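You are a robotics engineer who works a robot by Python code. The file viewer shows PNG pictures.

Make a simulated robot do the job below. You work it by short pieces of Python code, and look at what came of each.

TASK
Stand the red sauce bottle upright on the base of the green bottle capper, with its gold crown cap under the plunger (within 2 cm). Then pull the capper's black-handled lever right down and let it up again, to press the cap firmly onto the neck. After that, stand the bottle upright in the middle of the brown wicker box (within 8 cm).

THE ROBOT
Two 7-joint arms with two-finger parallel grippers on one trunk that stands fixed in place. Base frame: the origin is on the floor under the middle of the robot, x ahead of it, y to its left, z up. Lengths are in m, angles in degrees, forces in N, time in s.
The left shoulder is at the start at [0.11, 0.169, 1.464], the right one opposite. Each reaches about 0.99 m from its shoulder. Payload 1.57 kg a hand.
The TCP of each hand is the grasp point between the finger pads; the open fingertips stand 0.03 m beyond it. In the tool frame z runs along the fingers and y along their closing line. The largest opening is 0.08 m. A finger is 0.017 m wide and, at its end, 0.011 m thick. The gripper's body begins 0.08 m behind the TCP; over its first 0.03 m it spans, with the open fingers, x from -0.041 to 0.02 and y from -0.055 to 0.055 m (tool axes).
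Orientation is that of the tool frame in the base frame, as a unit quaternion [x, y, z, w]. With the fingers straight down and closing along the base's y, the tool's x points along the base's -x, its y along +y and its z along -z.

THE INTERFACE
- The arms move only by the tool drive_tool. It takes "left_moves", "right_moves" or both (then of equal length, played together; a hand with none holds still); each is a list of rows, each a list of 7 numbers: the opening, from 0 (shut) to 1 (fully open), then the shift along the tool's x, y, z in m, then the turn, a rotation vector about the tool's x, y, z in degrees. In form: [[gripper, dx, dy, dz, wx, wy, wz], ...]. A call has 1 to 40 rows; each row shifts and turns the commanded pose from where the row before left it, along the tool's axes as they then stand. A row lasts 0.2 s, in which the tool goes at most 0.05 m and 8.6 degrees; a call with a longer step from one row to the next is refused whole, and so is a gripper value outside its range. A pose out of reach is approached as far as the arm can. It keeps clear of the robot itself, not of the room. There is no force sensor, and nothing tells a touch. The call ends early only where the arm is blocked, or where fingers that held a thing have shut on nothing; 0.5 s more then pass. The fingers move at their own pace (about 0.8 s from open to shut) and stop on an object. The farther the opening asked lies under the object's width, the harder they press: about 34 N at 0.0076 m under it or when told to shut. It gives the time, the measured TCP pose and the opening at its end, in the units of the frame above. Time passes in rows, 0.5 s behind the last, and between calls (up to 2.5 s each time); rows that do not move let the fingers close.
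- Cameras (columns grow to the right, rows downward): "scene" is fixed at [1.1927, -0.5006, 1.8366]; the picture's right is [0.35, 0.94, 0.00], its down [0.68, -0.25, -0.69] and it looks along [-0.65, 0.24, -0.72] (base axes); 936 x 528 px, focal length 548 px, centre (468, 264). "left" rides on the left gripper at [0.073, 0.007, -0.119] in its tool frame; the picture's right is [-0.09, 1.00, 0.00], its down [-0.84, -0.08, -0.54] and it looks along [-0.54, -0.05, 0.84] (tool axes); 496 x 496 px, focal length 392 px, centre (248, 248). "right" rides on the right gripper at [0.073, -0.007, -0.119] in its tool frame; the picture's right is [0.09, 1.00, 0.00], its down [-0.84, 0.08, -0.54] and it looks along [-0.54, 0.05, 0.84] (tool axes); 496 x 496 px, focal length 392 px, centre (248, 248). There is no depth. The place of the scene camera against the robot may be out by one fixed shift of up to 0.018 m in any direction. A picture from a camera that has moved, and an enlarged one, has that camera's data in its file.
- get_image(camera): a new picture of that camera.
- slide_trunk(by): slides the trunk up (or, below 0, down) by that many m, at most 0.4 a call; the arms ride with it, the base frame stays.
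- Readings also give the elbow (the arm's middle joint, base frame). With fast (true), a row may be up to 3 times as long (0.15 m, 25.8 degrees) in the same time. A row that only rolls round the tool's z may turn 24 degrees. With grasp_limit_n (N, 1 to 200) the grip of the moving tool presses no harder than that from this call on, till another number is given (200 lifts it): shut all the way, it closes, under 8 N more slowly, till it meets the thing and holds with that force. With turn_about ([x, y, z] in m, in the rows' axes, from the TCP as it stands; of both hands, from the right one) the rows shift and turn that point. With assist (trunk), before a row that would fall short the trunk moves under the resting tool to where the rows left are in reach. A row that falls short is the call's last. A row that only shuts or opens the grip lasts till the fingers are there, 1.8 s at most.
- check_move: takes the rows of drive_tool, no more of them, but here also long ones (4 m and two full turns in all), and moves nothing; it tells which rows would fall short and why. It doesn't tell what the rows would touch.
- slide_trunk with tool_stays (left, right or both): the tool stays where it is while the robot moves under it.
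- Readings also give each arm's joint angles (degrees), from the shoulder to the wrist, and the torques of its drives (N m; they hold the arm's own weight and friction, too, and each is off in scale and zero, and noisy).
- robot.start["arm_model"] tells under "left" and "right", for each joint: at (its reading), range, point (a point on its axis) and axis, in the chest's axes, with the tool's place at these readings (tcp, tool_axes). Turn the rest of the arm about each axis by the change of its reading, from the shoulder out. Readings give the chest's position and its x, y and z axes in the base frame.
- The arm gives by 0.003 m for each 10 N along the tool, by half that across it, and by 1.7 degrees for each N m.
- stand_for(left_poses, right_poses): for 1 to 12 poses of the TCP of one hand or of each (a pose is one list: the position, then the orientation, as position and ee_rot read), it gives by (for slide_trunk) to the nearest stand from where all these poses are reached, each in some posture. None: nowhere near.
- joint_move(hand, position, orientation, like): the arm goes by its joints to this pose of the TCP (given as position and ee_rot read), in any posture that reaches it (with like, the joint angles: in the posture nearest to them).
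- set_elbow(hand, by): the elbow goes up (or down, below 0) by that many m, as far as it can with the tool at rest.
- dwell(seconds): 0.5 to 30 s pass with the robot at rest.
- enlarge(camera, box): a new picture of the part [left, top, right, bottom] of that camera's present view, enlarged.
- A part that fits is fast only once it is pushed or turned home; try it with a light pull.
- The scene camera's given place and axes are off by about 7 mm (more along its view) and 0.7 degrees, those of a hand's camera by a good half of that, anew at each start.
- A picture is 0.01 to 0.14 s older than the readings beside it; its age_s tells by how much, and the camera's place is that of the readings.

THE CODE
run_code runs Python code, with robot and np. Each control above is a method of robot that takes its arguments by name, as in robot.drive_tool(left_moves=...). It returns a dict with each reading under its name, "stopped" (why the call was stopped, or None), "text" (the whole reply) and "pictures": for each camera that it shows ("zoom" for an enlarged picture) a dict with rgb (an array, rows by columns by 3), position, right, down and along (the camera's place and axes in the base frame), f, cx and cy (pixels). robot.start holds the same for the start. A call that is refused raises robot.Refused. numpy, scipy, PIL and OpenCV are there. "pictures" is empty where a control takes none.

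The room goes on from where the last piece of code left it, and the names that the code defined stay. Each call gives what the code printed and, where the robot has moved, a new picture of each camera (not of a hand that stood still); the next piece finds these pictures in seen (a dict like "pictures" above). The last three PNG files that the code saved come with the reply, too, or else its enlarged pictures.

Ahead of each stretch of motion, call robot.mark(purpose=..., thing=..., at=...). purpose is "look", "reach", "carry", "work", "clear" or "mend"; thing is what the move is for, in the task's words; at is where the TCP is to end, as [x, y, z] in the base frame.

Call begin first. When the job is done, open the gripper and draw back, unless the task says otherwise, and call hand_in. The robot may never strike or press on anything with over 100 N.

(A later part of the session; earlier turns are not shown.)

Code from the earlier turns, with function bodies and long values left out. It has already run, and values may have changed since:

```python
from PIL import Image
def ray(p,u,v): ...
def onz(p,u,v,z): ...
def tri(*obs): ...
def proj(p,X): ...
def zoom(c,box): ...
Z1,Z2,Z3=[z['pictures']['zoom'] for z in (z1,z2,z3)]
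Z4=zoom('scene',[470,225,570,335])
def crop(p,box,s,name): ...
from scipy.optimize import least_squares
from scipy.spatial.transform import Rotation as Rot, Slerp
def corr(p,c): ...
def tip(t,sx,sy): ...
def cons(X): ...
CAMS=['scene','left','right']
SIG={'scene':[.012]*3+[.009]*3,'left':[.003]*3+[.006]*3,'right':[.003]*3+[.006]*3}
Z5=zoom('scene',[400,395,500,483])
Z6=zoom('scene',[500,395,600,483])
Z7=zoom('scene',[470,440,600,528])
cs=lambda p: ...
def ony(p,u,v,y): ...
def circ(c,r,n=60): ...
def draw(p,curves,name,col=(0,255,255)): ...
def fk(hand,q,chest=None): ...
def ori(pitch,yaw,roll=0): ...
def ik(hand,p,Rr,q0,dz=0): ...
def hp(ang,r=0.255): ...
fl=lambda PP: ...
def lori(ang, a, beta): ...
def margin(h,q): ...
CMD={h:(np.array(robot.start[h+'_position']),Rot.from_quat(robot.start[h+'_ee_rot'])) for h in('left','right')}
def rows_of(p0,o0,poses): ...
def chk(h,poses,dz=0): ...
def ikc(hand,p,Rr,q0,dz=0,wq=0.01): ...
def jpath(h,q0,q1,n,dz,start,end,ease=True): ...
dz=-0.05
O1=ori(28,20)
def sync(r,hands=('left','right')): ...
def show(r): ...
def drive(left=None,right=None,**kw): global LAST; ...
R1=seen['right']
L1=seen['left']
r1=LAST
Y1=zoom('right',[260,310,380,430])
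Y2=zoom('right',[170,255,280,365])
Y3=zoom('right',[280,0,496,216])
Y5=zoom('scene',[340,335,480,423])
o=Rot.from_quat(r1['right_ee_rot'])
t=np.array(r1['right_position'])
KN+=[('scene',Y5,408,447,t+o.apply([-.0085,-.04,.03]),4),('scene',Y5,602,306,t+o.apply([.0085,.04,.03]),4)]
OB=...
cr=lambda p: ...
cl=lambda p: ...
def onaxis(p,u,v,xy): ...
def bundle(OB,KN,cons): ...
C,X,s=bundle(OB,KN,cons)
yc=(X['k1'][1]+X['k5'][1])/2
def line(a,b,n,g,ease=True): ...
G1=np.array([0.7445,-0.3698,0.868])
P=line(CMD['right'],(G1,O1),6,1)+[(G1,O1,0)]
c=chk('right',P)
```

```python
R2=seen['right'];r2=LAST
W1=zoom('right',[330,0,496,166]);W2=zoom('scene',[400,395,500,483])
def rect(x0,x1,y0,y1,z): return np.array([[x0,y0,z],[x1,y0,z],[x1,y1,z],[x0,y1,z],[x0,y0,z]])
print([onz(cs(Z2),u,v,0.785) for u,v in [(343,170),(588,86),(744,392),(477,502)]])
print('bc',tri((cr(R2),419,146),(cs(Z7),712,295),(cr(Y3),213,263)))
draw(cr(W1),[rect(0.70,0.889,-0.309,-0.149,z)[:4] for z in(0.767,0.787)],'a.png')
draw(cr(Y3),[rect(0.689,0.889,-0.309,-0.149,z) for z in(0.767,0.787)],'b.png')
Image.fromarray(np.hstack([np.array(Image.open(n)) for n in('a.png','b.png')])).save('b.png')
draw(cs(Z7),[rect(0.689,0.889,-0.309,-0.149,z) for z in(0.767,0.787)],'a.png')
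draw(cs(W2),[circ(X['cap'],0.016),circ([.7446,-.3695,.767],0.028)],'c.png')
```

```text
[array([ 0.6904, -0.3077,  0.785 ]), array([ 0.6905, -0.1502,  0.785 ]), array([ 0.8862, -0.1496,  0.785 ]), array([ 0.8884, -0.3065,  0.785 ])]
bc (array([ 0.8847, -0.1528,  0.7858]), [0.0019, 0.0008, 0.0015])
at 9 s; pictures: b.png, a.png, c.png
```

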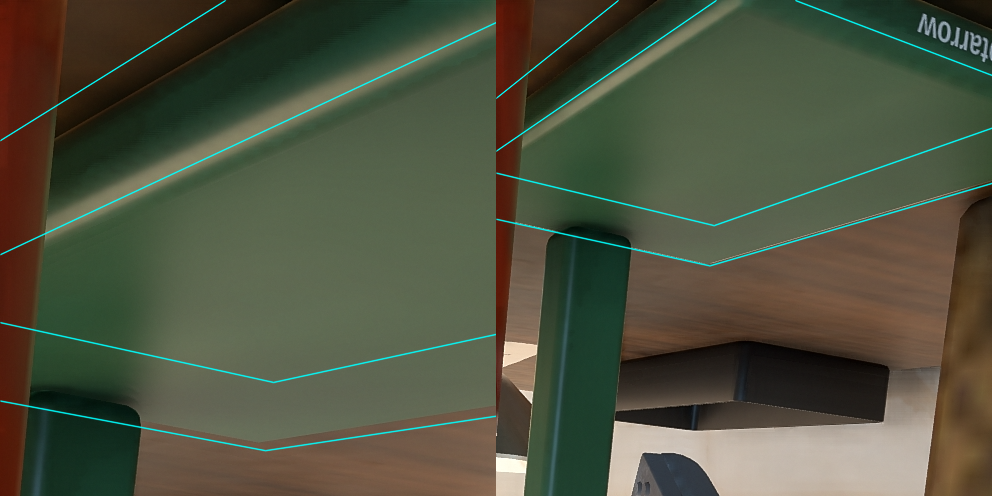

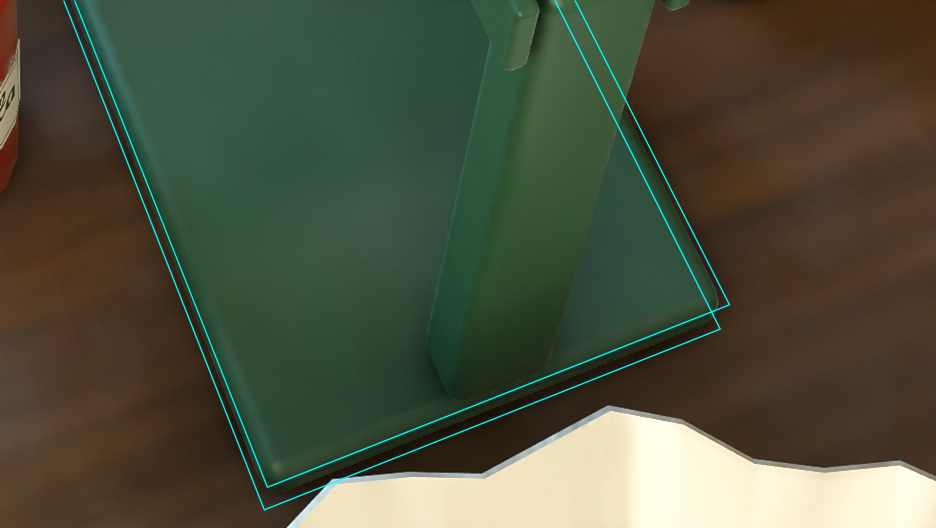

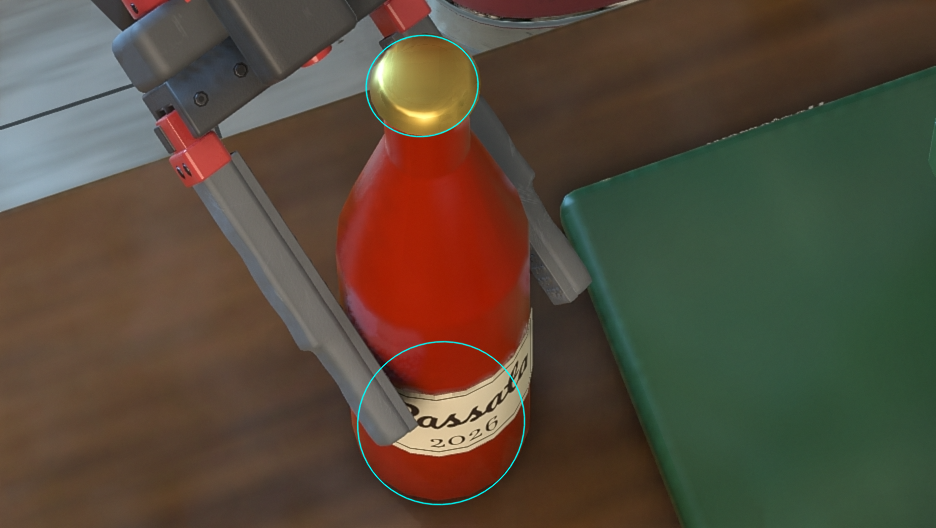

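```python
from scipy.interpolate import PchipInterpolator
def spl(keys,ts,g):
    # keys: [x,y,z,pitch,yaw] at row numbers ts
    f=PchipInterpolator(ts,np.array(keys,float));out=[]
    for t in range(1,int(ts[-1])+1):
        v=f(t);out.append((v[:3],ori(v[3],v[4]),g))
    return out
G2=np.array([0.780,-0.229,0.8835])
P=spl([[*G1,28,20],[0.7445,-0.3695,0.885,28,20],[0.747,-0.358,0.902,28,21],[0.763,-0.298,0.906,28,28],[0.778,-0.238,0.901,28,34],[0.780,-0.229,0.891,28,35],[*G2,28,35]],[0,1.5,3,5.5,8,10,12],0)
c=chk('right',P);print(c)
if 'every' in c:
    robot.mark(purpose='carry',thing='red sauce bottle',at=G2.tolist())
    r=drive(right=P);r3=r
    W3=zoom('scene',[440,370,580,480])
    draw(cs(W3),[circ([0.780,-0.229,1.008],0.016),circ([.78,-.229,.786],0.029)],'c.png')
```

```text
every row is in reach
right err [ 0.0002 -0.0009  0.0013] [-0.07 -0.24 -0.19]
clock: 11.5
left_position: [0.6538, 0.1692, 1.1609]
left_ee_rot: [0.0, 1.0, 0.0, -0.001]
left_finger_gap: 0.08
left_joint angles: [-47.7, 37.7, 29.3, 4.3, -22.2, -39.2, -19.5]
left_joint torques: [0.6, 9.6, -4.18, 3.56, 0.06, 0.07, 0.1]
left_elbow: [0.4691, 0.1062, 1.3835]
right_position: [0.7802, -0.2299, 0.8848]
right_ee_rot: [-0.257, 0.817, 0.153, 0.493]
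right_finger_gap: 0.0596
right_joint angles: [51.3, 17.8, -17.0, 3.8, 46.4, -16.5, -87.5]
right_joint torques: [1.63, 11.19, -4.77, 3.58, 0.97, -0.28, -0.1]
right_elbow: [0.4144, -0.317, 1.0649]
right joints allow a turn about the tool's z of: [300.0, -90.0]
trunk travel left (down, up): [-0.728, 0.162]
chest position: [0.0043, -0.0009, 1.3293]
chest axes: [[1.0, 0.0, -0.0031], [0.0, 1.0, 0.0007], [0.0031, -0.0007, 1.0]]
at 12 s; pictures: scene, right, c.png
```

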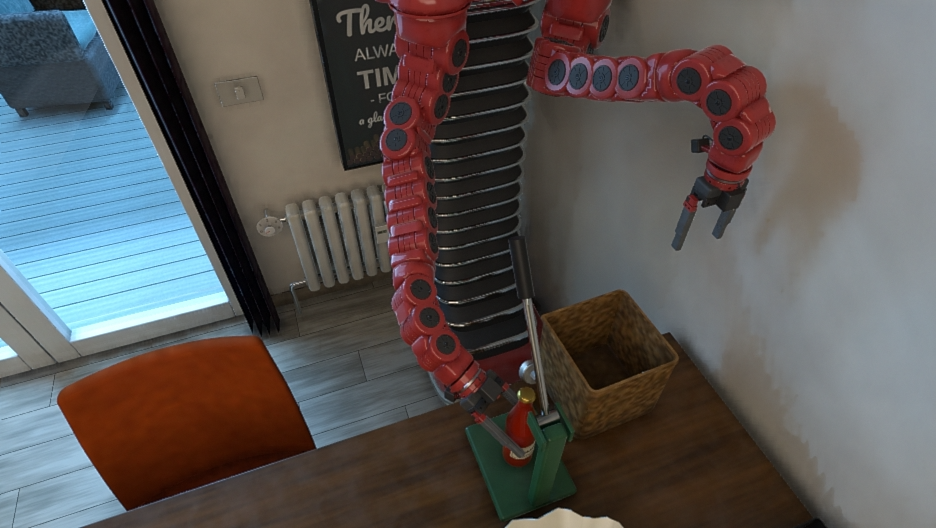

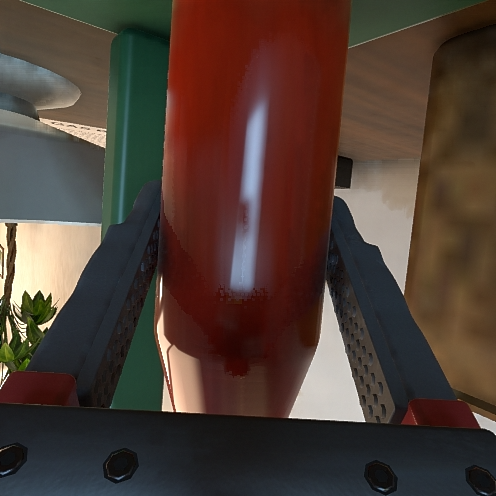

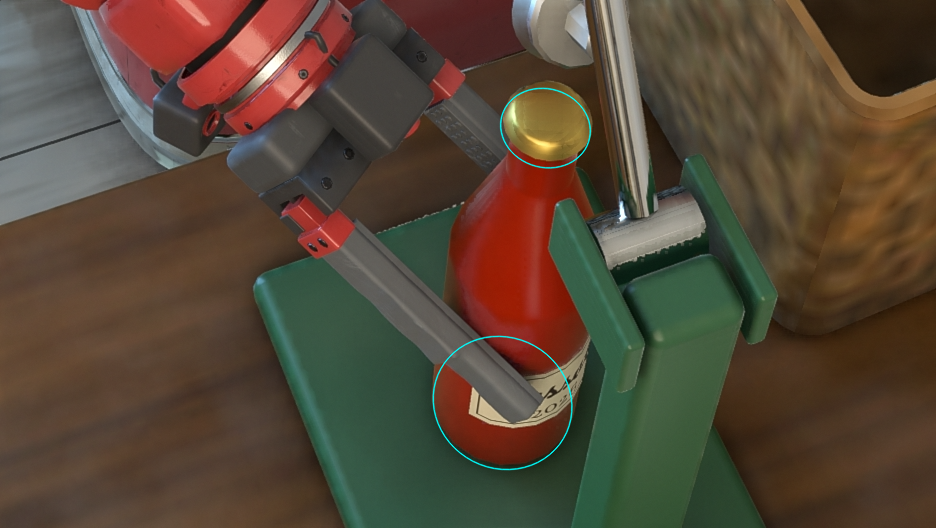

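```python
PV=np.array([0.850,-0.2285,1.049])
for a in(60,65,70,80):
    o=lori(57,a,90)
    LP=[(hp(57,.25)-o.apply([0,0,.09]),o)]+[(hp(g,.25),lori(g,a,90)) for g in(57,45,30,15,5,0,-5,15,30,45,57)]
    sync(LAST,['left'])
    q0=np.array(LAST['left_joint angles']);q1,e,pts=ikc('left',np.array(LP[0][0]),LP[0][1],q0,dz)
    J=jpath('left',q0,q1,18,dz,CMD['left'],LP[0])
    print('L',a,q1.round(0),round(e,1),chk('left',J+LP[1:]))
    if a==65:
        rw=np.array(rows_of(*CMD['left'],[(p,o,1) for p,o in J]))
        for (p,o),r_ in zip(J,rw): print(p,'wrist',p-o.apply([0,0,.215]),'cam',p+o.apply([.073,0,-.119]),round(np.linalg.norm(r_[1:4]),3),round(np.linalg.norm(r_[4:]),1))
    q=q1
    for p,o in LP[1:8]:
        q,e,pts=ikc('left',p,o,q,dz,0.02);print('   ',q.round(0),round(e,1),pts[3].round(2),pts[5].round(2))
```

```text
L 60 [-62.  36.  36.   5.  47. -33.  75.] 0.3 every row is in reach
    [-51.  32.  26.   6.  57. -29.  83.] 0.0 [0.48 0.03 1.32] [ 0.66 -0.04  1.35]
    [-50.  22.  29.  18.  76. -28. 107.] 0.0 [0.48 0.08 1.21] [ 0.6  -0.04  1.3 ]
    [-46.  17.  27.  26.  69. -24. 119.] 0.0 [0.47 0.11 1.14] [ 0.54 -0.04  1.23]
    [-46.  12.  24.  29.  51. -19. 115.] 0.0 [0.44 0.12 1.07] [ 0.5  -0.04  1.14]
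    [-47.   9.  22.  28.  44. -15. 104.] 0.0 [0.41 0.12 1.04] [ 0.49 -0.04  1.08]
    [-49.   8.  22.  27.  46. -12.  94.] 0.0 [0.4  0.12 1.03] [ 0.49 -0.04  1.05]
    [-62.   5.  28.  23.  39.  -5. 103.] 0.1 [0.39 0.11 1.05] [ 0.49 -0.04  1.02]
L 65 [-57.  35.  35.   4.  57. -33.  71.] 0.1 every row is in reach
[0.6582 0.1575 1.1587] wrist [0.6552 0.1645 1.3735] cam [0.5836 0.1591 1.2766] 0.013 2.7
[0.6634 0.1427 1.1564] wrist [0.6563 0.1586 1.3707] cam [0.5867 0.1463 1.273 ] 0.016 3.5
[0.6691 0.1251 1.1547] wrist [0.6573 0.1516 1.3678] cam [0.5902 0.1309 1.2697] 0.019 4.2
[0.675 0.105 1.154] wrist [0.6582 0.1438 1.3648] cam [0.5939 0.1135 1.2674] 0.021 4.8
[0.6806 0.083  1.1546] wrist [0.6589 0.1352 1.362 ] cam [0.5978 0.0944 1.2664] 0.023 5.4
[0.6858 0.0594 1.157 ] wrist [0.6593 0.1262 1.3596] cam [0.6017 0.0741 1.2674] 0.024 5.8
[0.6903 0.0351 1.1613] wrist [0.6594 0.117  1.3577] cam [0.6054 0.0534 1.2706] 0.025 6.3
[0.6941 0.0105 1.1678] wrist [0.659  0.1077 1.3563] cam [0.6089 0.0328 1.2761] 0.026 6.6
[ 0.6969 -0.0138  1.1764] wrist [0.6583 0.0986 1.3556] cam [0.6122 0.0132 1.284 ] 0.026 6.8
[ 0.6988 -0.037   1.187 ] wrist [0.6572 0.0899 1.3555] cam [ 0.6151 -0.005   1.2941] 0.026 7.0
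[ 0.6998 -0.0587  1.1993] wrist [0.6557 0.0818 1.3559] cam [ 0.6178 -0.0211  1.3058] 0.025 7.0
[ 0.7    -0.0784  1.2129] wrist [0.6541 0.0744 1.3569] cam [ 0.6202 -0.0349  1.3188] 0.024 6.9
[ 0.6996 -0.0959  1.2272] wrist [0.6522 0.0678 1.3583] cam [ 0.6224 -0.0461  1.3324] 0.023 6.7
[ 0.6986 -0.1109  1.2418] wrist [0.6503 0.0621 1.36  ] cam [ 0.6243 -0.0548  1.3458] 0.021 6.4
[ 0.6973 -0.1234  1.2561] wrist [0.6484 0.0573 1.3618] cam [ 0.626  -0.0612  1.3587] 0.019 5.9
[ 0.6959 -0.1335  1.2693] wrist [0.6466 0.0533 1.3636] cam [ 0.6275 -0.0656  1.3703] 0.017 5.3
[ 0.6944 -0.1413  1.281 ] wrist [0.645  0.0502 1.3653] cam [ 0.6287 -0.0683  1.3803] 0.014 4.5
[ 0.6931 -0.1469  1.2906] wrist [0.6436 0.0479 1.3668] cam [ 0.6297 -0.0699  1.3882] 0.011 3.6
    [-47.  31.  24.   5.  64. -29.  78.] 0.0 [0.49 0.05 1.31] [ 0.66 -0.03  1.33]
    [-59.  36.  33.  -6.  60. -23.  31.] 0.1 [0.45 0.06 1.36] [ 0.61 -0.03  1.29]
    [-59.  35.  36. -16.  85. -21. -31.] 0.2 [0.45 0.07 1.34] [ 0.56 -0.03  1.22]
    [-63.  29.  36. -17. 100. -27. -55.] 12.8 [0.45 0.04 1.29] [ 0.54 -0.03  1.13]
    [-70.  24.  36. -17. 115. -32. -64.] 7.4 [0.43 0.   1.24] [ 0.52 -0.03  1.07]
    [-74.  22.  36. -17. 125. -34. -66.] 0.1 [ 0.42 -0.02  1.22] [ 0.51 -0.03  1.05]
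    [-75.  19.  33. -16. 135. -36. -66.] 0.1 [ 0.41 -0.03  1.18] [ 0.51 -0.03  1.02]
L 70 [-51.  35.  33.   1.  61. -32.  62.] 0.1 every row is in reach
    [-42.  31.  21.   3.  69. -28.  71.] 0.0 [0.5  0.06 1.31] [ 0.67 -0.03  1.32]
    [-57.  35.  32.  -6.  67. -25.  28.] 0.1 [0.46 0.06 1.34] [ 0.62 -0.03  1.28]
    [-57.  34.  34. -15.  83. -23. -25.] 0.1 [0.46 0.07 1.33] [ 0.57 -0.03  1.21]
    [-62.  29.  36. -17.  98. -28. -54.] 1.1 [0.45 0.05 1.29] [ 0.54 -0.03  1.13]
    [-65.  25.  34. -17. 109. -32. -65.] 0.1 [0.45 0.02 1.25] [ 0.53 -0.03  1.08]
    [-67.  23.  33. -16. 117. -34. -67.] 0.1 [0.44 0.   1.22] [ 0.53 -0.03  1.05]
    [-67.  20.  31. -15. 126. -35. -69.] 0.0 [ 0.43 -0.01  1.19] [ 0.53 -0.03  1.02]
L 80 [-37.  33.  25.  -2.  75. -32.  51.] 0.0 every row is in reach
    [-26.  29.  11.   2.  81. -27.  66.] 2.8 [0.53 0.09 1.28] [ 0.69 -0.02  1.29]
    [-37.  22.  20.  12.  93. -27.  77.] 0.0 [0.5  0.09 1.19] [ 0.65 -0.02  1.25]
    [-37.  18.  21.  17.  98. -24.  70.] 0.0 [0.48 0.12 1.12] [ 0.6  -0.02  1.19]
    [-33.  14.  17.  18.  97. -21.  49.] 0.0 [0.46 0.13 1.07] [ 0.57 -0.02  1.12]
    [-28.  13.  11.  17.  97. -21.  27.] 0.0 [0.44 0.12 1.04] [ 0.56 -0.02  1.07]
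    [-25.  13.   8.  16.  98. -21.  12.] 0.0 [0.43 0.12 1.03] [ 0.56 -0.02  1.05]
    [-23.  12.   6.  13. 100. -21.  -5.] 0.0 [0.43 0.12 1.02] [ 0.56 -0.02  1.02]
at 12 s; pictures: scene
```

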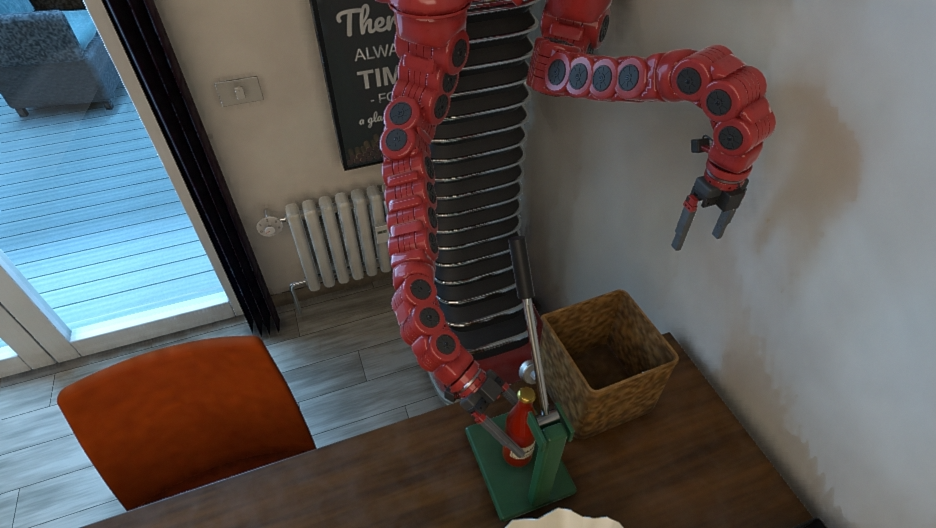

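```python
A=68
robot.mark(purpose='clear',thing='red sauce bottle',at=G2.tolist())
r=drive(right=[(*CMD['right'],1)])
sync(LAST,['left'])
o=lori(57,A,90);preL=(hp(57,.25)-o.apply([0,0,.09]),o)
q0=np.array(LAST['left_joint angles']);q1,e,pts=ikc('left',*preL,q0,dz)
JL=jpath('left',q0,q1,16,dz,CMD['left'],preL);L_HOME=CMD['left']
c=chk('left',JL+[(hp(g,.25),lori(g,A,90)) for g in(57,45,30,15,5,0,-5,15,30,45,57)]);print(c)
if 'every' in c:
    robot.mark(purpose='reach',thing="capper's black-handled lever",at=hp(57,.25).tolist())
    r=drive(left=[(p,o,1) for p,o in JL])
```

```text
right err [-0.0001 -0.0037  0.0005] [ 0.08 -0.19 -0.23]
clock: 13.2
left_position: [0.6541, 0.1691, 1.1608]
left_ee_rot: [0.0, 1.0, 0.0, -0.001]
left_finger_gap: 0.08
left_joint angles: [-47.7, 37.7, 29.3, 4.3, -22.2, -39.2, -19.5]
left_joint torques: [0.32, 9.01, -3.8, 3.37, 0.05, 0.05, 0.08]
left_elbow: [0.4691, 0.1062, 1.3835]
right_position: [0.7799, -0.2327, 0.884]
right_ee_rot: [-0.256, 0.817, 0.154, 0.493]
right_finger_gap: 0.0801
right_joint angles: [50.4, 17.8, -16.3, 3.8, 47.4, -16.5, -88.0]
right_joint torques: [0.14, 13.46, -5.5, 3.44, 1.35, 0.06, -0.06]
right_elbow: [0.4135, -0.3191, 1.0662]
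right joints allow a turn about the tool's z of: [300.0, -90.0]
trunk travel left (down, up): [-0.728, 0.162]
chest position: [0.0044, -0.0011, 1.3292]
chest axes: [[1.0, 0.0, -0.0032], [0.0, 1.0, 0.0008], [0.0032, -0.0008, 1.0]]
every row is in reach
left err [-0.0021 -0.0014 -0.0001] [ 0.21  0.09 -0.13]
clock: 17.6
left_position: [0.6934, -0.1465, 1.2868]
left_ee_rot: [-0.45, 0.676, -0.544, -0.213]
left_finger_gap: 0.08
left_joint angles: [-59.1, 32.6, 36.2, 5.1, 66.0, -33.5, 75.2]
left_joint torques: [-0.06, 9.44, -1.14, 2.96, 1.67, 0.45, 0.07]
left_elbow: [0.4526, 0.0823, 1.3107]
right_position: [0.78, -0.2325, 0.8838]
right_ee_rot: [-0.256, 0.817, 0.154, 0.493]
right_finger_gap: 0.0801
right_joint angles: [50.5, 17.8, -16.4, 3.8, 47.0, -16.5, -87.7]
right_joint torques: [0.96, 13.43, -5.05, 3.57, 1.29, 0.07, -0.02]
right_elbow: [0.4132, -0.3208, 1.0668]
left joints allow a turn about the tool's z of: [270.0, -100.0]
trunk travel left (down, up): [-0.728, 0.162]
chest position: [0.0056, -0.0021, 1.3293]
chest axes: [[1.0, 0.0, -0.0031], [0.0, 1.0, 0.001], [0.0031, -0.001, 1.0]]
at 18 s; pictures: scene, right, left
```

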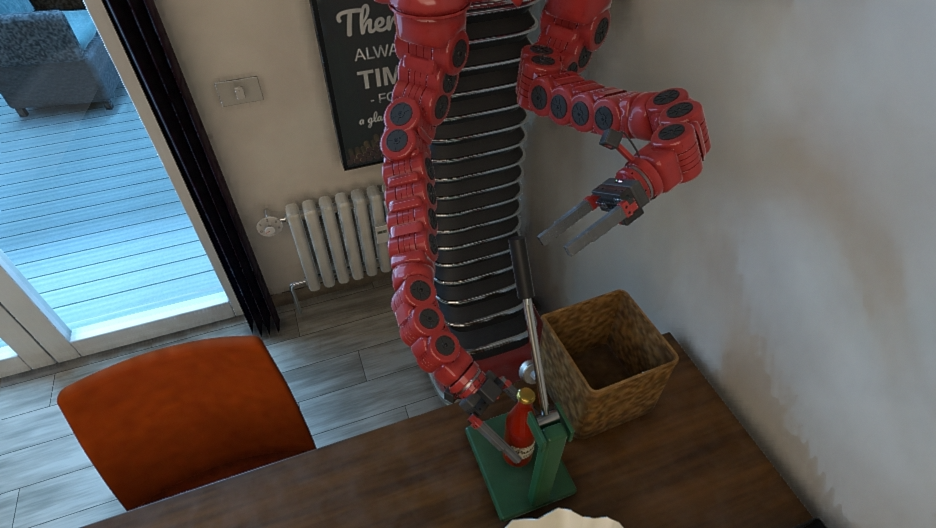

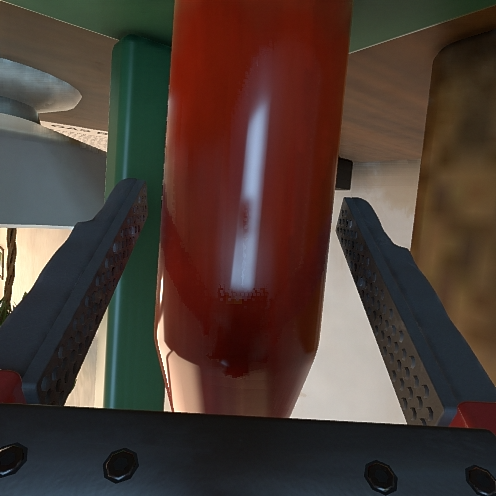

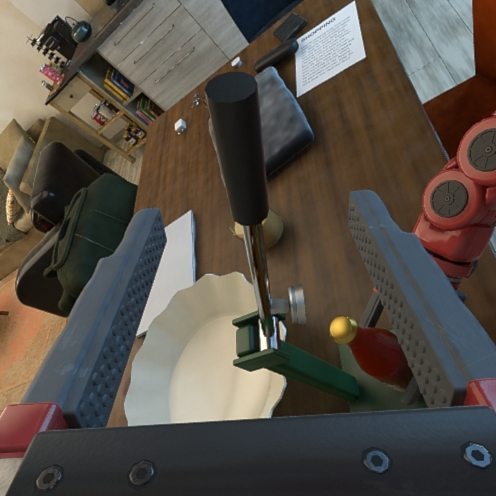

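```python
L2=seen['left'];r4=LAST
V1=zoom('left',[150,60,330,240]);V2=zoom('left',[222,260,372,410])
Image.fromarray(np.hstack([V1['rgb'],V2['rgb']])).save('f.png')
V3=zoom('scene',[440,370,580,480]);Image.fromarray(V3['rgb']).save('g.png')
V4=zoom('scene',[490,190,630,310]);Image.fromarray(V4['rgb']).save('h.png')
o=Rot.from_quat(r4['left_ee_rot']);t=np.array(r4['left_position'])
for sy in(-1,1):print([proj(cs(V4),t+o.apply([sx*.0085,sy*.04,.03])) for sx in(-1,1)])
for k in('k1','k2','k3','k4','k5'):print(k,proj(cl(V2),X[k]))
print(proj(cl(V2),PV),proj(cl(V1),hp(57,.3)))
```

```text
[array([497.9006, 286.9272]), array([473.1329, 244.9318])]
[array([393.6322, 246.3848]), array([370.3719, 207.839 ])]
k1 [165.0418 170.5694]
k2 [ 36.4452 212.4793]
k3 [ 91.0466 235.9239]
k4 [216.4374 193.5365]
k5 [173.7269 312.0324]
[159.3522 266.7469] [260.6293  83.3413]
at 18 s; pictures: f.png, g.png, h.png
```

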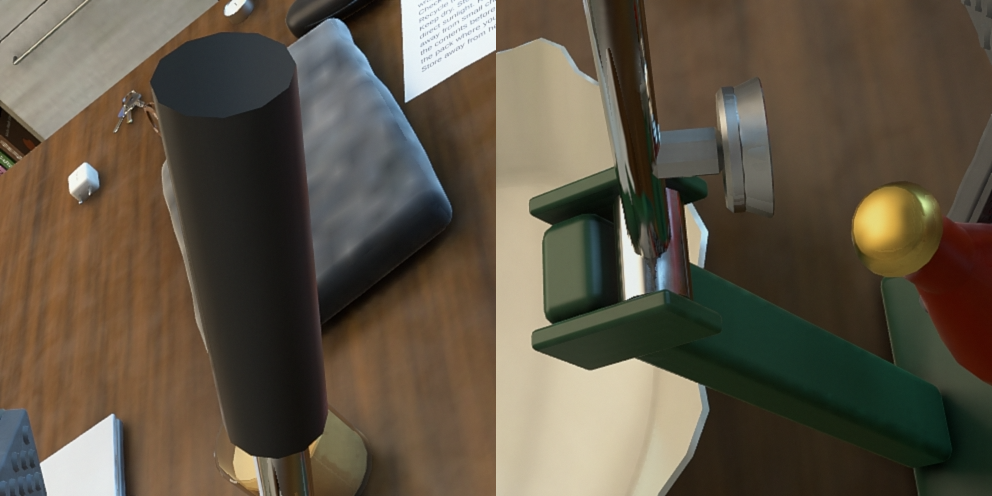

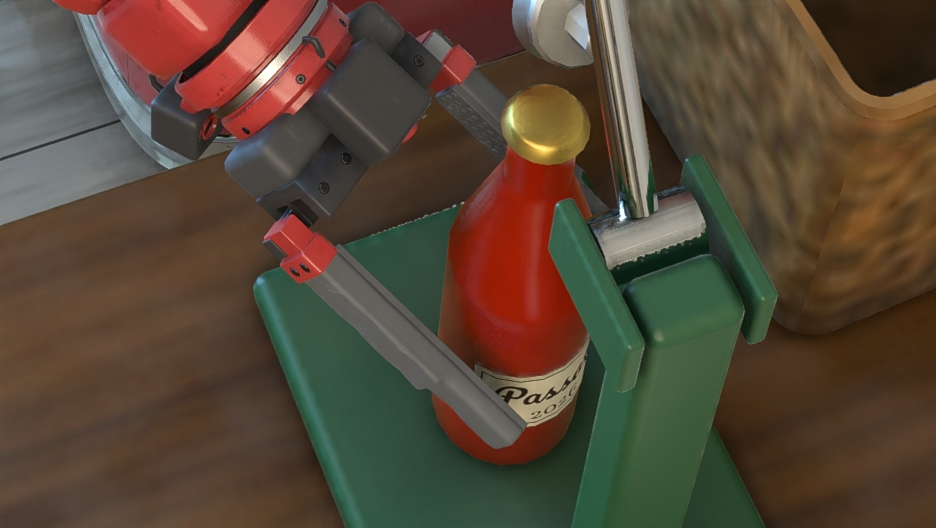

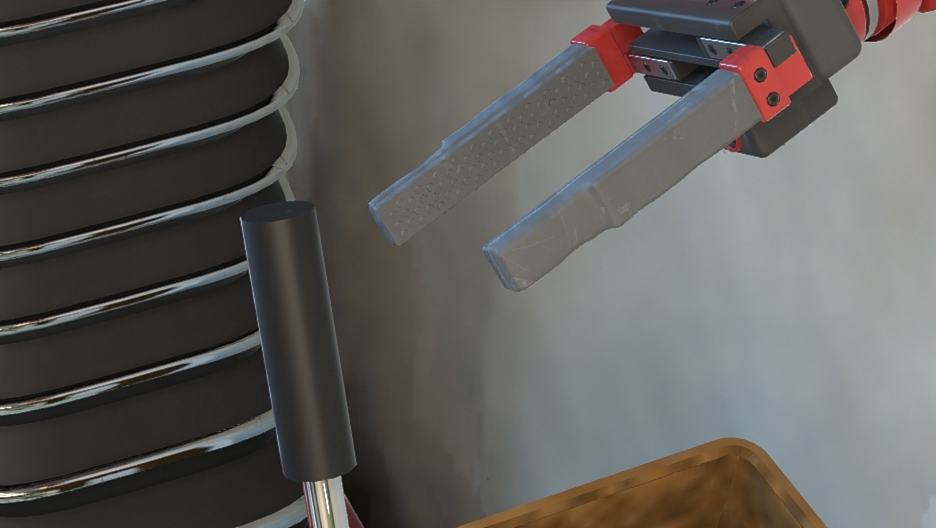

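```python
KN+=[('scene',V4,370,210,t+o.apply([.0085,.04,.03]),5),('scene',V4,396,246,t+o.apply([-.0085,.04,.03]),5),('scene',V4,483,249,t+o.apply([.0085,-.04,.03]),5)]
OB+=[('k2','left',V2,35,207,3),('k5','left',V2,170,299,3),('he','left',V1,224,75,3),('he','scene',Z4,453,63,2),('hs','left',V1,279,428,5),('hs','scene',Z4,498,344,3),
 ('cap2','left',V2,402,229,3),('cap2','scene',V3,546,125,2),('pl','left',V2,270,147,3),('pl','right',Y1,360,431,5)]
C,X,s=bundle(OB,KN,cons);print(C)
for k in('k1','k2','k3','k4','k5','he','hs','cap','cap2','pl','b1','b2','b3','tc'):print(k,X[k])
pv=np.array([X['k1'][0]+0.0145,(X['k1'][1]+X['k5'][1])/2,(X['k1'][2]+X['k4'][2])/2]);print('pv',pv)
for k in('he','hs','pl','cap2'):
    d=X[k]-pv;print(k,np.hypot(d[0],d[2]),np.degrees(np.arctan2(d[2],-d[0])))
d=X['he']-X['hs'];print(np.degrees(np.arctan2(d[2],-d[0])),'dia',83/Z4['f']*((X['he']-cs(Z4)['position'])@cs(Z4)['along']))
```

```text
cost 20.43857223784114 max 2.1310166496088505
{'scene': array([ 0.0029, -0.0033, -0.0092, -0.0028,  0.0056, -0.0044]), 'left': array([-0.0032, -0.0064, -0.0041,  0.    ,  0.0017,  0.0017]), 'right': array([ 0.0025, -0.0029,  0.0018, -0.0073,  0.0002,  0.0025])}
k1 [ 0.8352 -0.2538  1.065 ]
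k2 [ 0.8887 -0.2552  1.0655]
k3 [ 0.8883 -0.2565  1.0354]
k4 [ 0.8351 -0.2564  1.0341]
k5 [ 0.8358 -0.2068  1.0659]
he [ 0.6911 -0.2304  1.3044]
hs [ 0.7386 -0.2299  1.2269]
cap [ 0.7445 -0.3699  0.9928]
cap2 [ 0.7807 -0.2303  1.0115]
pl [ 0.7827 -0.2311  1.088 ]
b1 [0.5983 0.088  0.9622]
b2 [0.788  0.0936 0.9622]
b3 [ 0.7949 -0.0952  0.9623]
tc [0.6226 0.2491 0.7685]
pv [ 0.8497 -0.2303  1.0495]
he 0.30020017976455665 58.11007456950007
hs 0.2093230780191523 57.939932530535955
pl 0.07728091581051436 29.87185354115256
cap2 0.07872483649706513 -28.870347108134172
58.50196301235932 dia 0.024752662997654398
at 18 s; pictures: none, as the robot has not moved
```

```python
PV=np.array([0.8497,-0.2303,1.0495]);A0=58.1;RH=0.25;GH=0.28
sync(LAST,['left'])
GL=(hp(A0,RH),lori(A0,A,90))
P=line(CMD['left'],GL,5,0.75)+[(*GL,GH)]
c=chk('left',P+[(hp(g,RH),lori(g,A,90)) for g in np.linspace(55,-5,16)]);print(c)
if 'every' in c:
    robot.mark(purpose='reach',thing="capper's black-handled lever",at=GL[0].tolist())
    r=drive(left=P)
    V5=zoom('scene',[490,190,630,310])
```

```text
every row is in reach
left err [-0.0004  0.0008  0.0006] [-0.12  0.04 -0.02]
clock: 19.6
left_position: [0.7172, -0.2295, 1.2623]
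left_ee_rot: [-0.455, 0.672, -0.542, -0.22]
left_finger_gap: 0.0249
left_joint angles: [-48.9, 30.6, 24.2, 4.9, 67.0, -28.6, 79.7]
left_joint torques: [2.0, 16.53, 1.4, 6.03, 1.69, 2.88, 0.05]
left_elbow: [0.4795, 0.0392, 1.2899]
right_position: [0.78, -0.2326, 0.8839]
right_ee_rot: [-0.256, 0.817, 0.154, 0.493]
right_finger_gap: 0.0801
right_joint angles: [50.8, 17.9, -16.6, 3.6, 47.3, -16.4, -88.1]
right_joint torques: [0.26, 12.96, -5.46, 3.49, 1.37, 0.03, -0.08]
right_elbow: [0.4169, -0.3189, 1.062]
left joints allow a turn about the tool's z of: [260.0, -110.0]
trunk travel left (down, up): [-0.728, 0.162]
chest position: [0.0054, -0.0024, 1.3296]
chest axes: [[1.0, 0.0, -0.003], [0.0, 1.0, 0.0012], [0.003, -0.0012, 1.0]]
at 20 s; pictures: scene, left, 101_zoom.png
```

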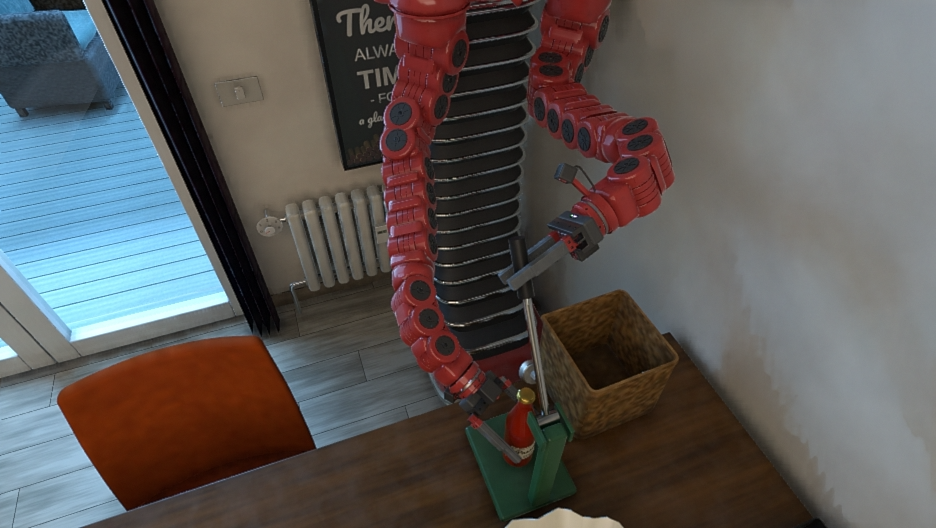

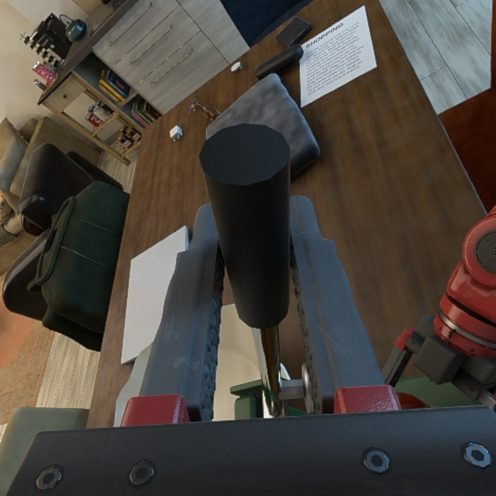

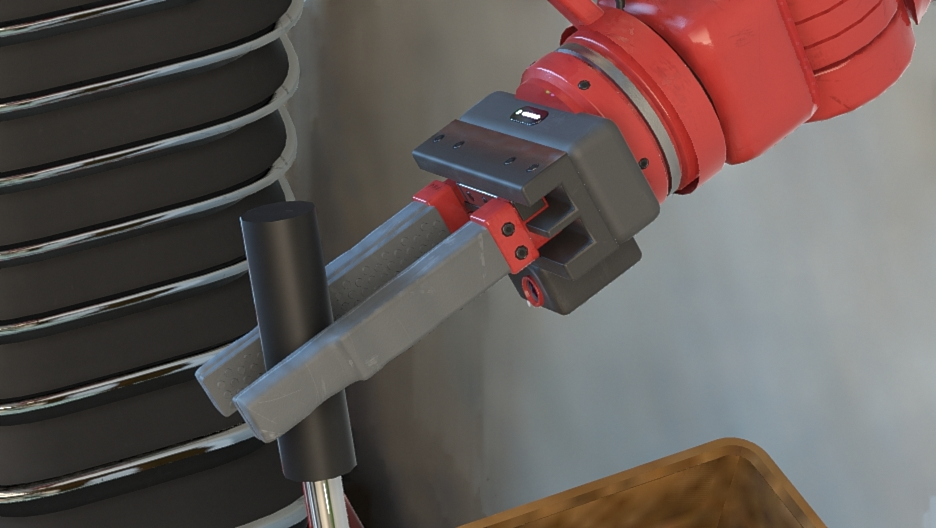

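```python
def arc(a0,a1,n,g=None):
    return [(hp(a0+(a1-a0)*s,RH),lori(a0+(a1-a0)*s,A,90),GH if g is None else g) for s in [0.4*t+0.6*(3*t*t-2*t**3) for t in np.linspace(0,1,n+1)[1:]]]
def lang(r):
    d=np.array(r['left_position'])-PV;return round(float(np.degrees(np.arctan2(d[2],-d[0]))),2),round(float(np.hypot(d[0],d[2])),4)
robot.mark(purpose='work',thing="capper's black-handled lever",at=hp(0,RH).tolist())
r=drive(left=arc(A0,5,16));print(lang(r));r5=r
U1=zoom('scene',[440,300,600,460]);Image.fromarray(U1['rgb']).save('g.png')
U2=zoom('left',[240,330,340,430]);Image.fromarray(U2['rgb']).save('h.png')
```

```text
left err [0.001  0.0004 0.0079] [-0.55 -0.4   0.31]
clock: 23.5
left_position: [0.6017, -0.2299, 1.0792]
left_ee_rot: [-0.165, 0.695, -0.691, 0.108]
left_finger_gap: 0.0254
left_joint angles: [-36.5, 8.1, 15.9, 21.7, 90.3, -13.1, 41.5]
left_joint torques: [-1.57, -22.92, 2.44, -23.65, -1.53, -10.2, -0.07]
left_elbow: [0.3638, 0.1168, 1.0225]
right_position: [0.7791, -0.2292, 0.8833]
right_ee_rot: [-0.257, 0.818, 0.153, 0.492]
right_finger_gap: 0.0801
right_joint angles: [49.9, 17.8, -16.1, 3.8, 47.4, -16.6, -87.8]
right_joint torques: [1.43, 12.93, -5.44, 3.19, 1.21, 0.08, 0.04]
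right_elbow: [0.4141, -0.3136, 1.0619]
left joints allow a turn about the tool's z of: [210.0, -160.0]
trunk travel left (down, up): [-0.728, 0.162]
chest position: [0.0033, 0.0004, 1.3292]
chest axes: [[1.0, 0.0, -0.0016], [0.0, 1.0, 0.0002], [0.0016, -0.0002, 1.0]]
(6.83, 0.2498)
at 24 s; pictures: scene, left, g.png, h.png
```

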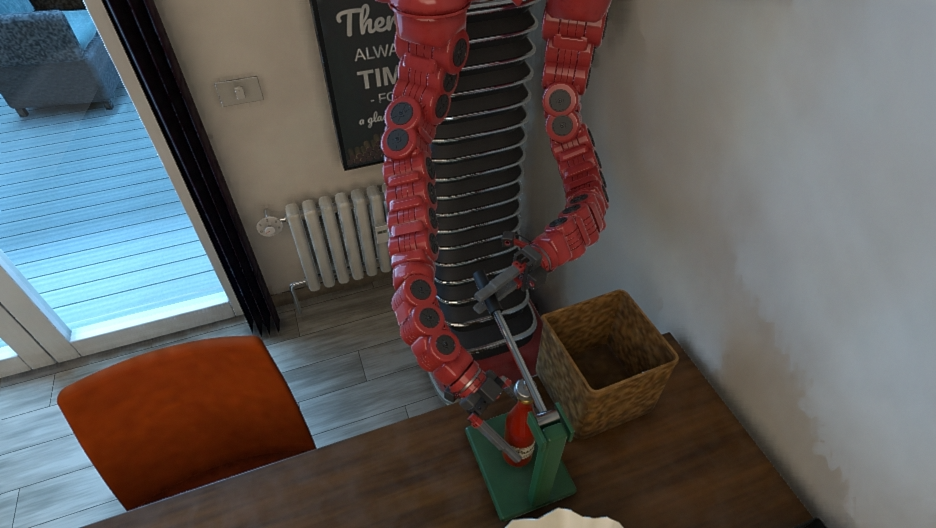

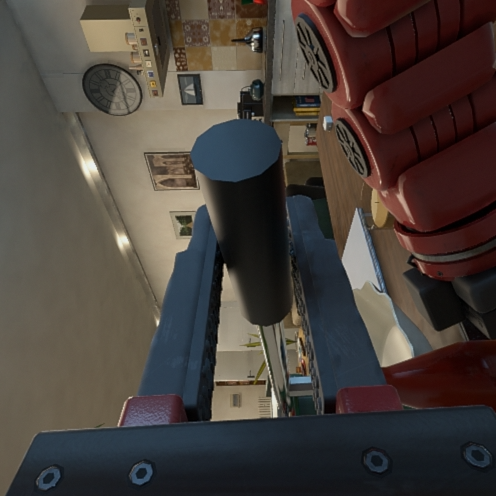

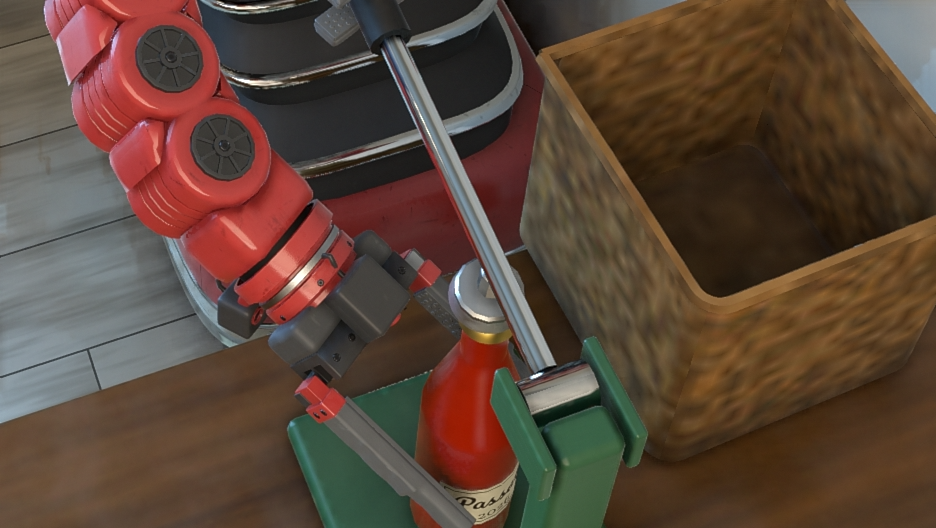

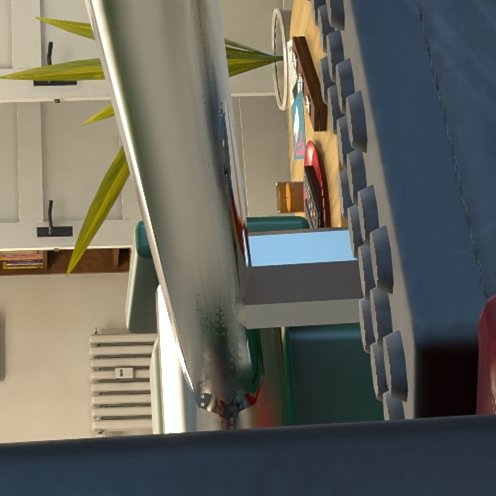

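```python
def jac(h,q):
    q=np.array(q,float);Jm=np.zeros((3,7))
    for i in range(7):
        d=np.zeros(7);d[i]=0.01;Jm[:,i]=(fk(h,q+d)[0]-fk(h,q-d)[0])/np.radians(0.02)
    return Jm
def gcols(h,q):
    q=np.array(q,float);G=np.zeros((7,4))
    def zz(q):
        a,b,p=fk(h,q);return np.array([p[2][2],p[3][2],p[5][2],(a-b[:,2]*0.11)[2]])
    for i in range(7):
        d=np.zeros(7);d[i]=0.01;G[i]=(zz(q+d)-zz(q-d))/np.radians(0.02)
    return G
from scipy.optimize import nnls
data=[('left',robot.start),('right',robot.start),('right',r1),('left',r4),('right',r4)]
Wg,res=nnls(np.vstack([gcols(h,x[h+'_joint angles']) for h,x in data]),np.concatenate([x[h+'_joint torques'] for h,x in data]));print(Wg,res)
def force(h,x):
    q=x[h+'_joint angles'];tau=np.array(x[h+'_joint torques'])-gcols(h,q)@Wg
    F=np.linalg.lstsq(jac(h,q).T,tau,rcond=None)[0];return F.round(1),(tau-jac(h,q).T@F).round(1)
print(force('left',r5),force('right',r2),force('right',r3))
U3=zoom('scene',[490,360,578,448])
def plung(ang):
    c=PV+Rot.from_euler('y',ang-A0,degrees=True).apply(X['pl']-PV)
    return c,c+Rot.from_euler('y',ang,degrees=True).apply(circ([0,0,0],0.019))
print(plung(6.83)[0],X['cap2'])
d=ony(cs(U1),391,38,PV[1])-PV;print(np.hypot(d[0],d[2]),np.degrees(np.arctan2(d[2],-d[0])))
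Image.fromarray(U3['rgb']).save('g.png')
draw(cs(U3),[plung(6.83)[1],circ(X['cap2'],0.016)],'h.png')
```

```text
[ 0.     10.649   0.0572  4.5286] 5.216226947071066
(array([  3. ,  -7.9, -25.6]), array([ 0.9,  0.3, -0.2, -0.5,  2.5, -1.1, -0.1])) (array([-1.4, -0.2,  9. ]), array([ 1.2, -0.5, -0.7,  0.2, -0.4,  0.4,  0.1])) (array([-1. ,  0.2,  0.4]), array([ 1.7, -1.2, -0.8,  0.8,  0.3,  0.1, -0.1]))
[ 0.7777 -0.2311  1.0213] [ 0.7807 -0.2303  1.0115]
0.20986035528794608 8.247756637712493
at 24 s; pictures: g.png, h.png
```

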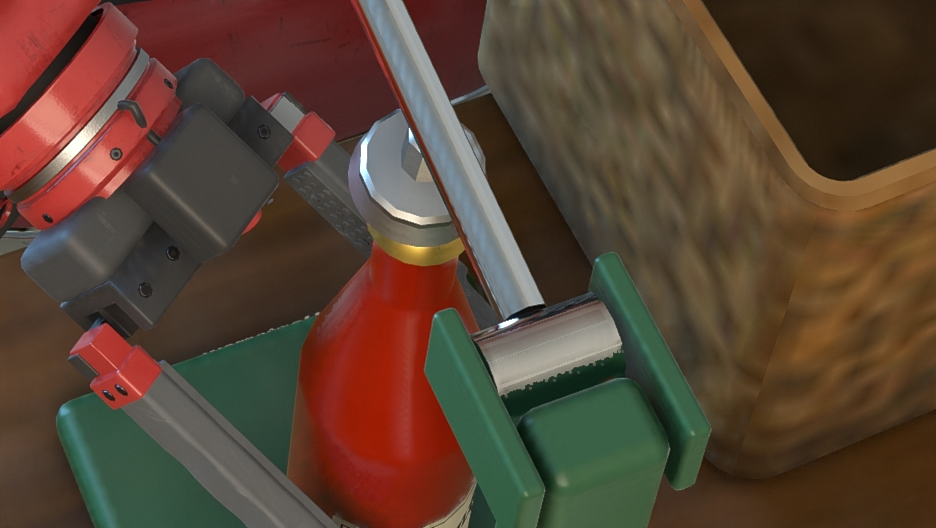

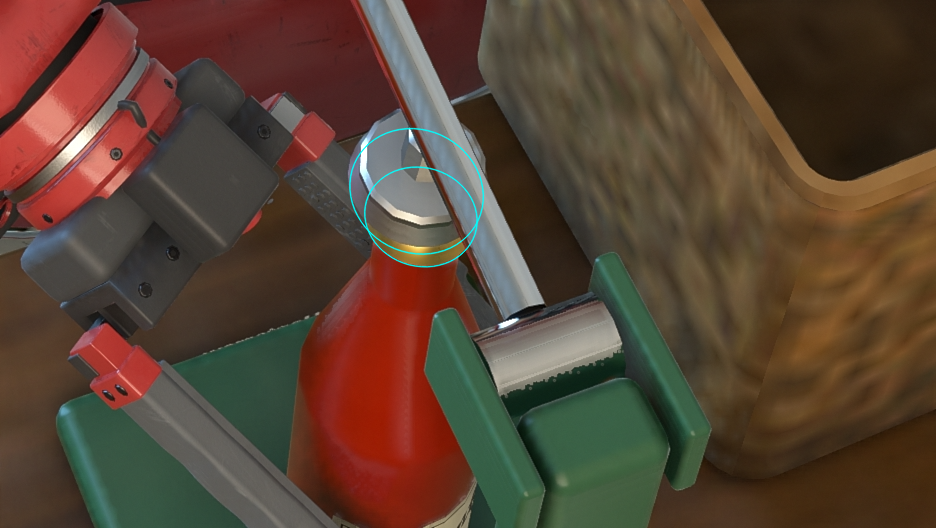

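```python
Ua=zoom('scene',[455,262,543,350])
r=drive(left=arc(5,3.5,2));print(lang(r),force('left',r));r6=r
Ub=zoom('scene',[455,262,543,350]);U4=zoom('scene',[490,360,578,448])
Image.fromarray(np.hstack([Ua['rgb'][:,200:700],Ub['rgb'][:,200:700]])).save('g.png')
Image.fromarray(np.hstack([U3['rgb'][:,200:700],U4['rgb'][:,200:700]])).save('h.png')
```

```text
left err [ 0.0021 -0.0003  0.002 ] [-0.13 -0.31 -0.06]
clock: 24.7
left_position: [0.6023, -0.2306, 1.0668]
left_ee_rot: [-0.154, 0.697, -0.691, 0.115]
left_finger_gap: 0.0248
left_joint angles: [-35.3, 8.0, 14.3, 21.4, 90.7, -13.4, 36.1]
left_joint torques: [0.55, 9.31, 2.15, 1.36, 0.7, -0.13, -0.12]
left_elbow: [0.3595, 0.1117, 1.0147]
right_position: [0.7794, -0.2313, 0.8839]
right_ee_rot: [-0.257, 0.818, 0.153, 0.491]
right_finger_gap: 0.0801
right_joint angles: [50.0, 17.8, -16.2, 3.8, 47.3, -16.6, -87.7]
right_joint torques: [0.29, 13.3, -5.53, 3.09, 1.39, 0.03, -0.05]
right_elbow: [0.4166, -0.3184, 1.0625]
left joints allow a turn about the tool's z of: [200.0, -160.0]
trunk travel left (down, up): [-0.728, 0.162]
chest position: [0.0019, -0.0003, 1.3285]
chest axes: [[1.0, 0.0, -0.0024], [0.0, 1.0, 0.0006], [0.0024, -0.0006, 1.0]]
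(4.0, 0.248) (array([ 1.1, -0.9, -1.6]), array([ 0.5,  0.2, -0.1, -0.2,  0.5, -0.7, -0.1]))
at 25 s; pictures: scene, left, g.png, h.png
```

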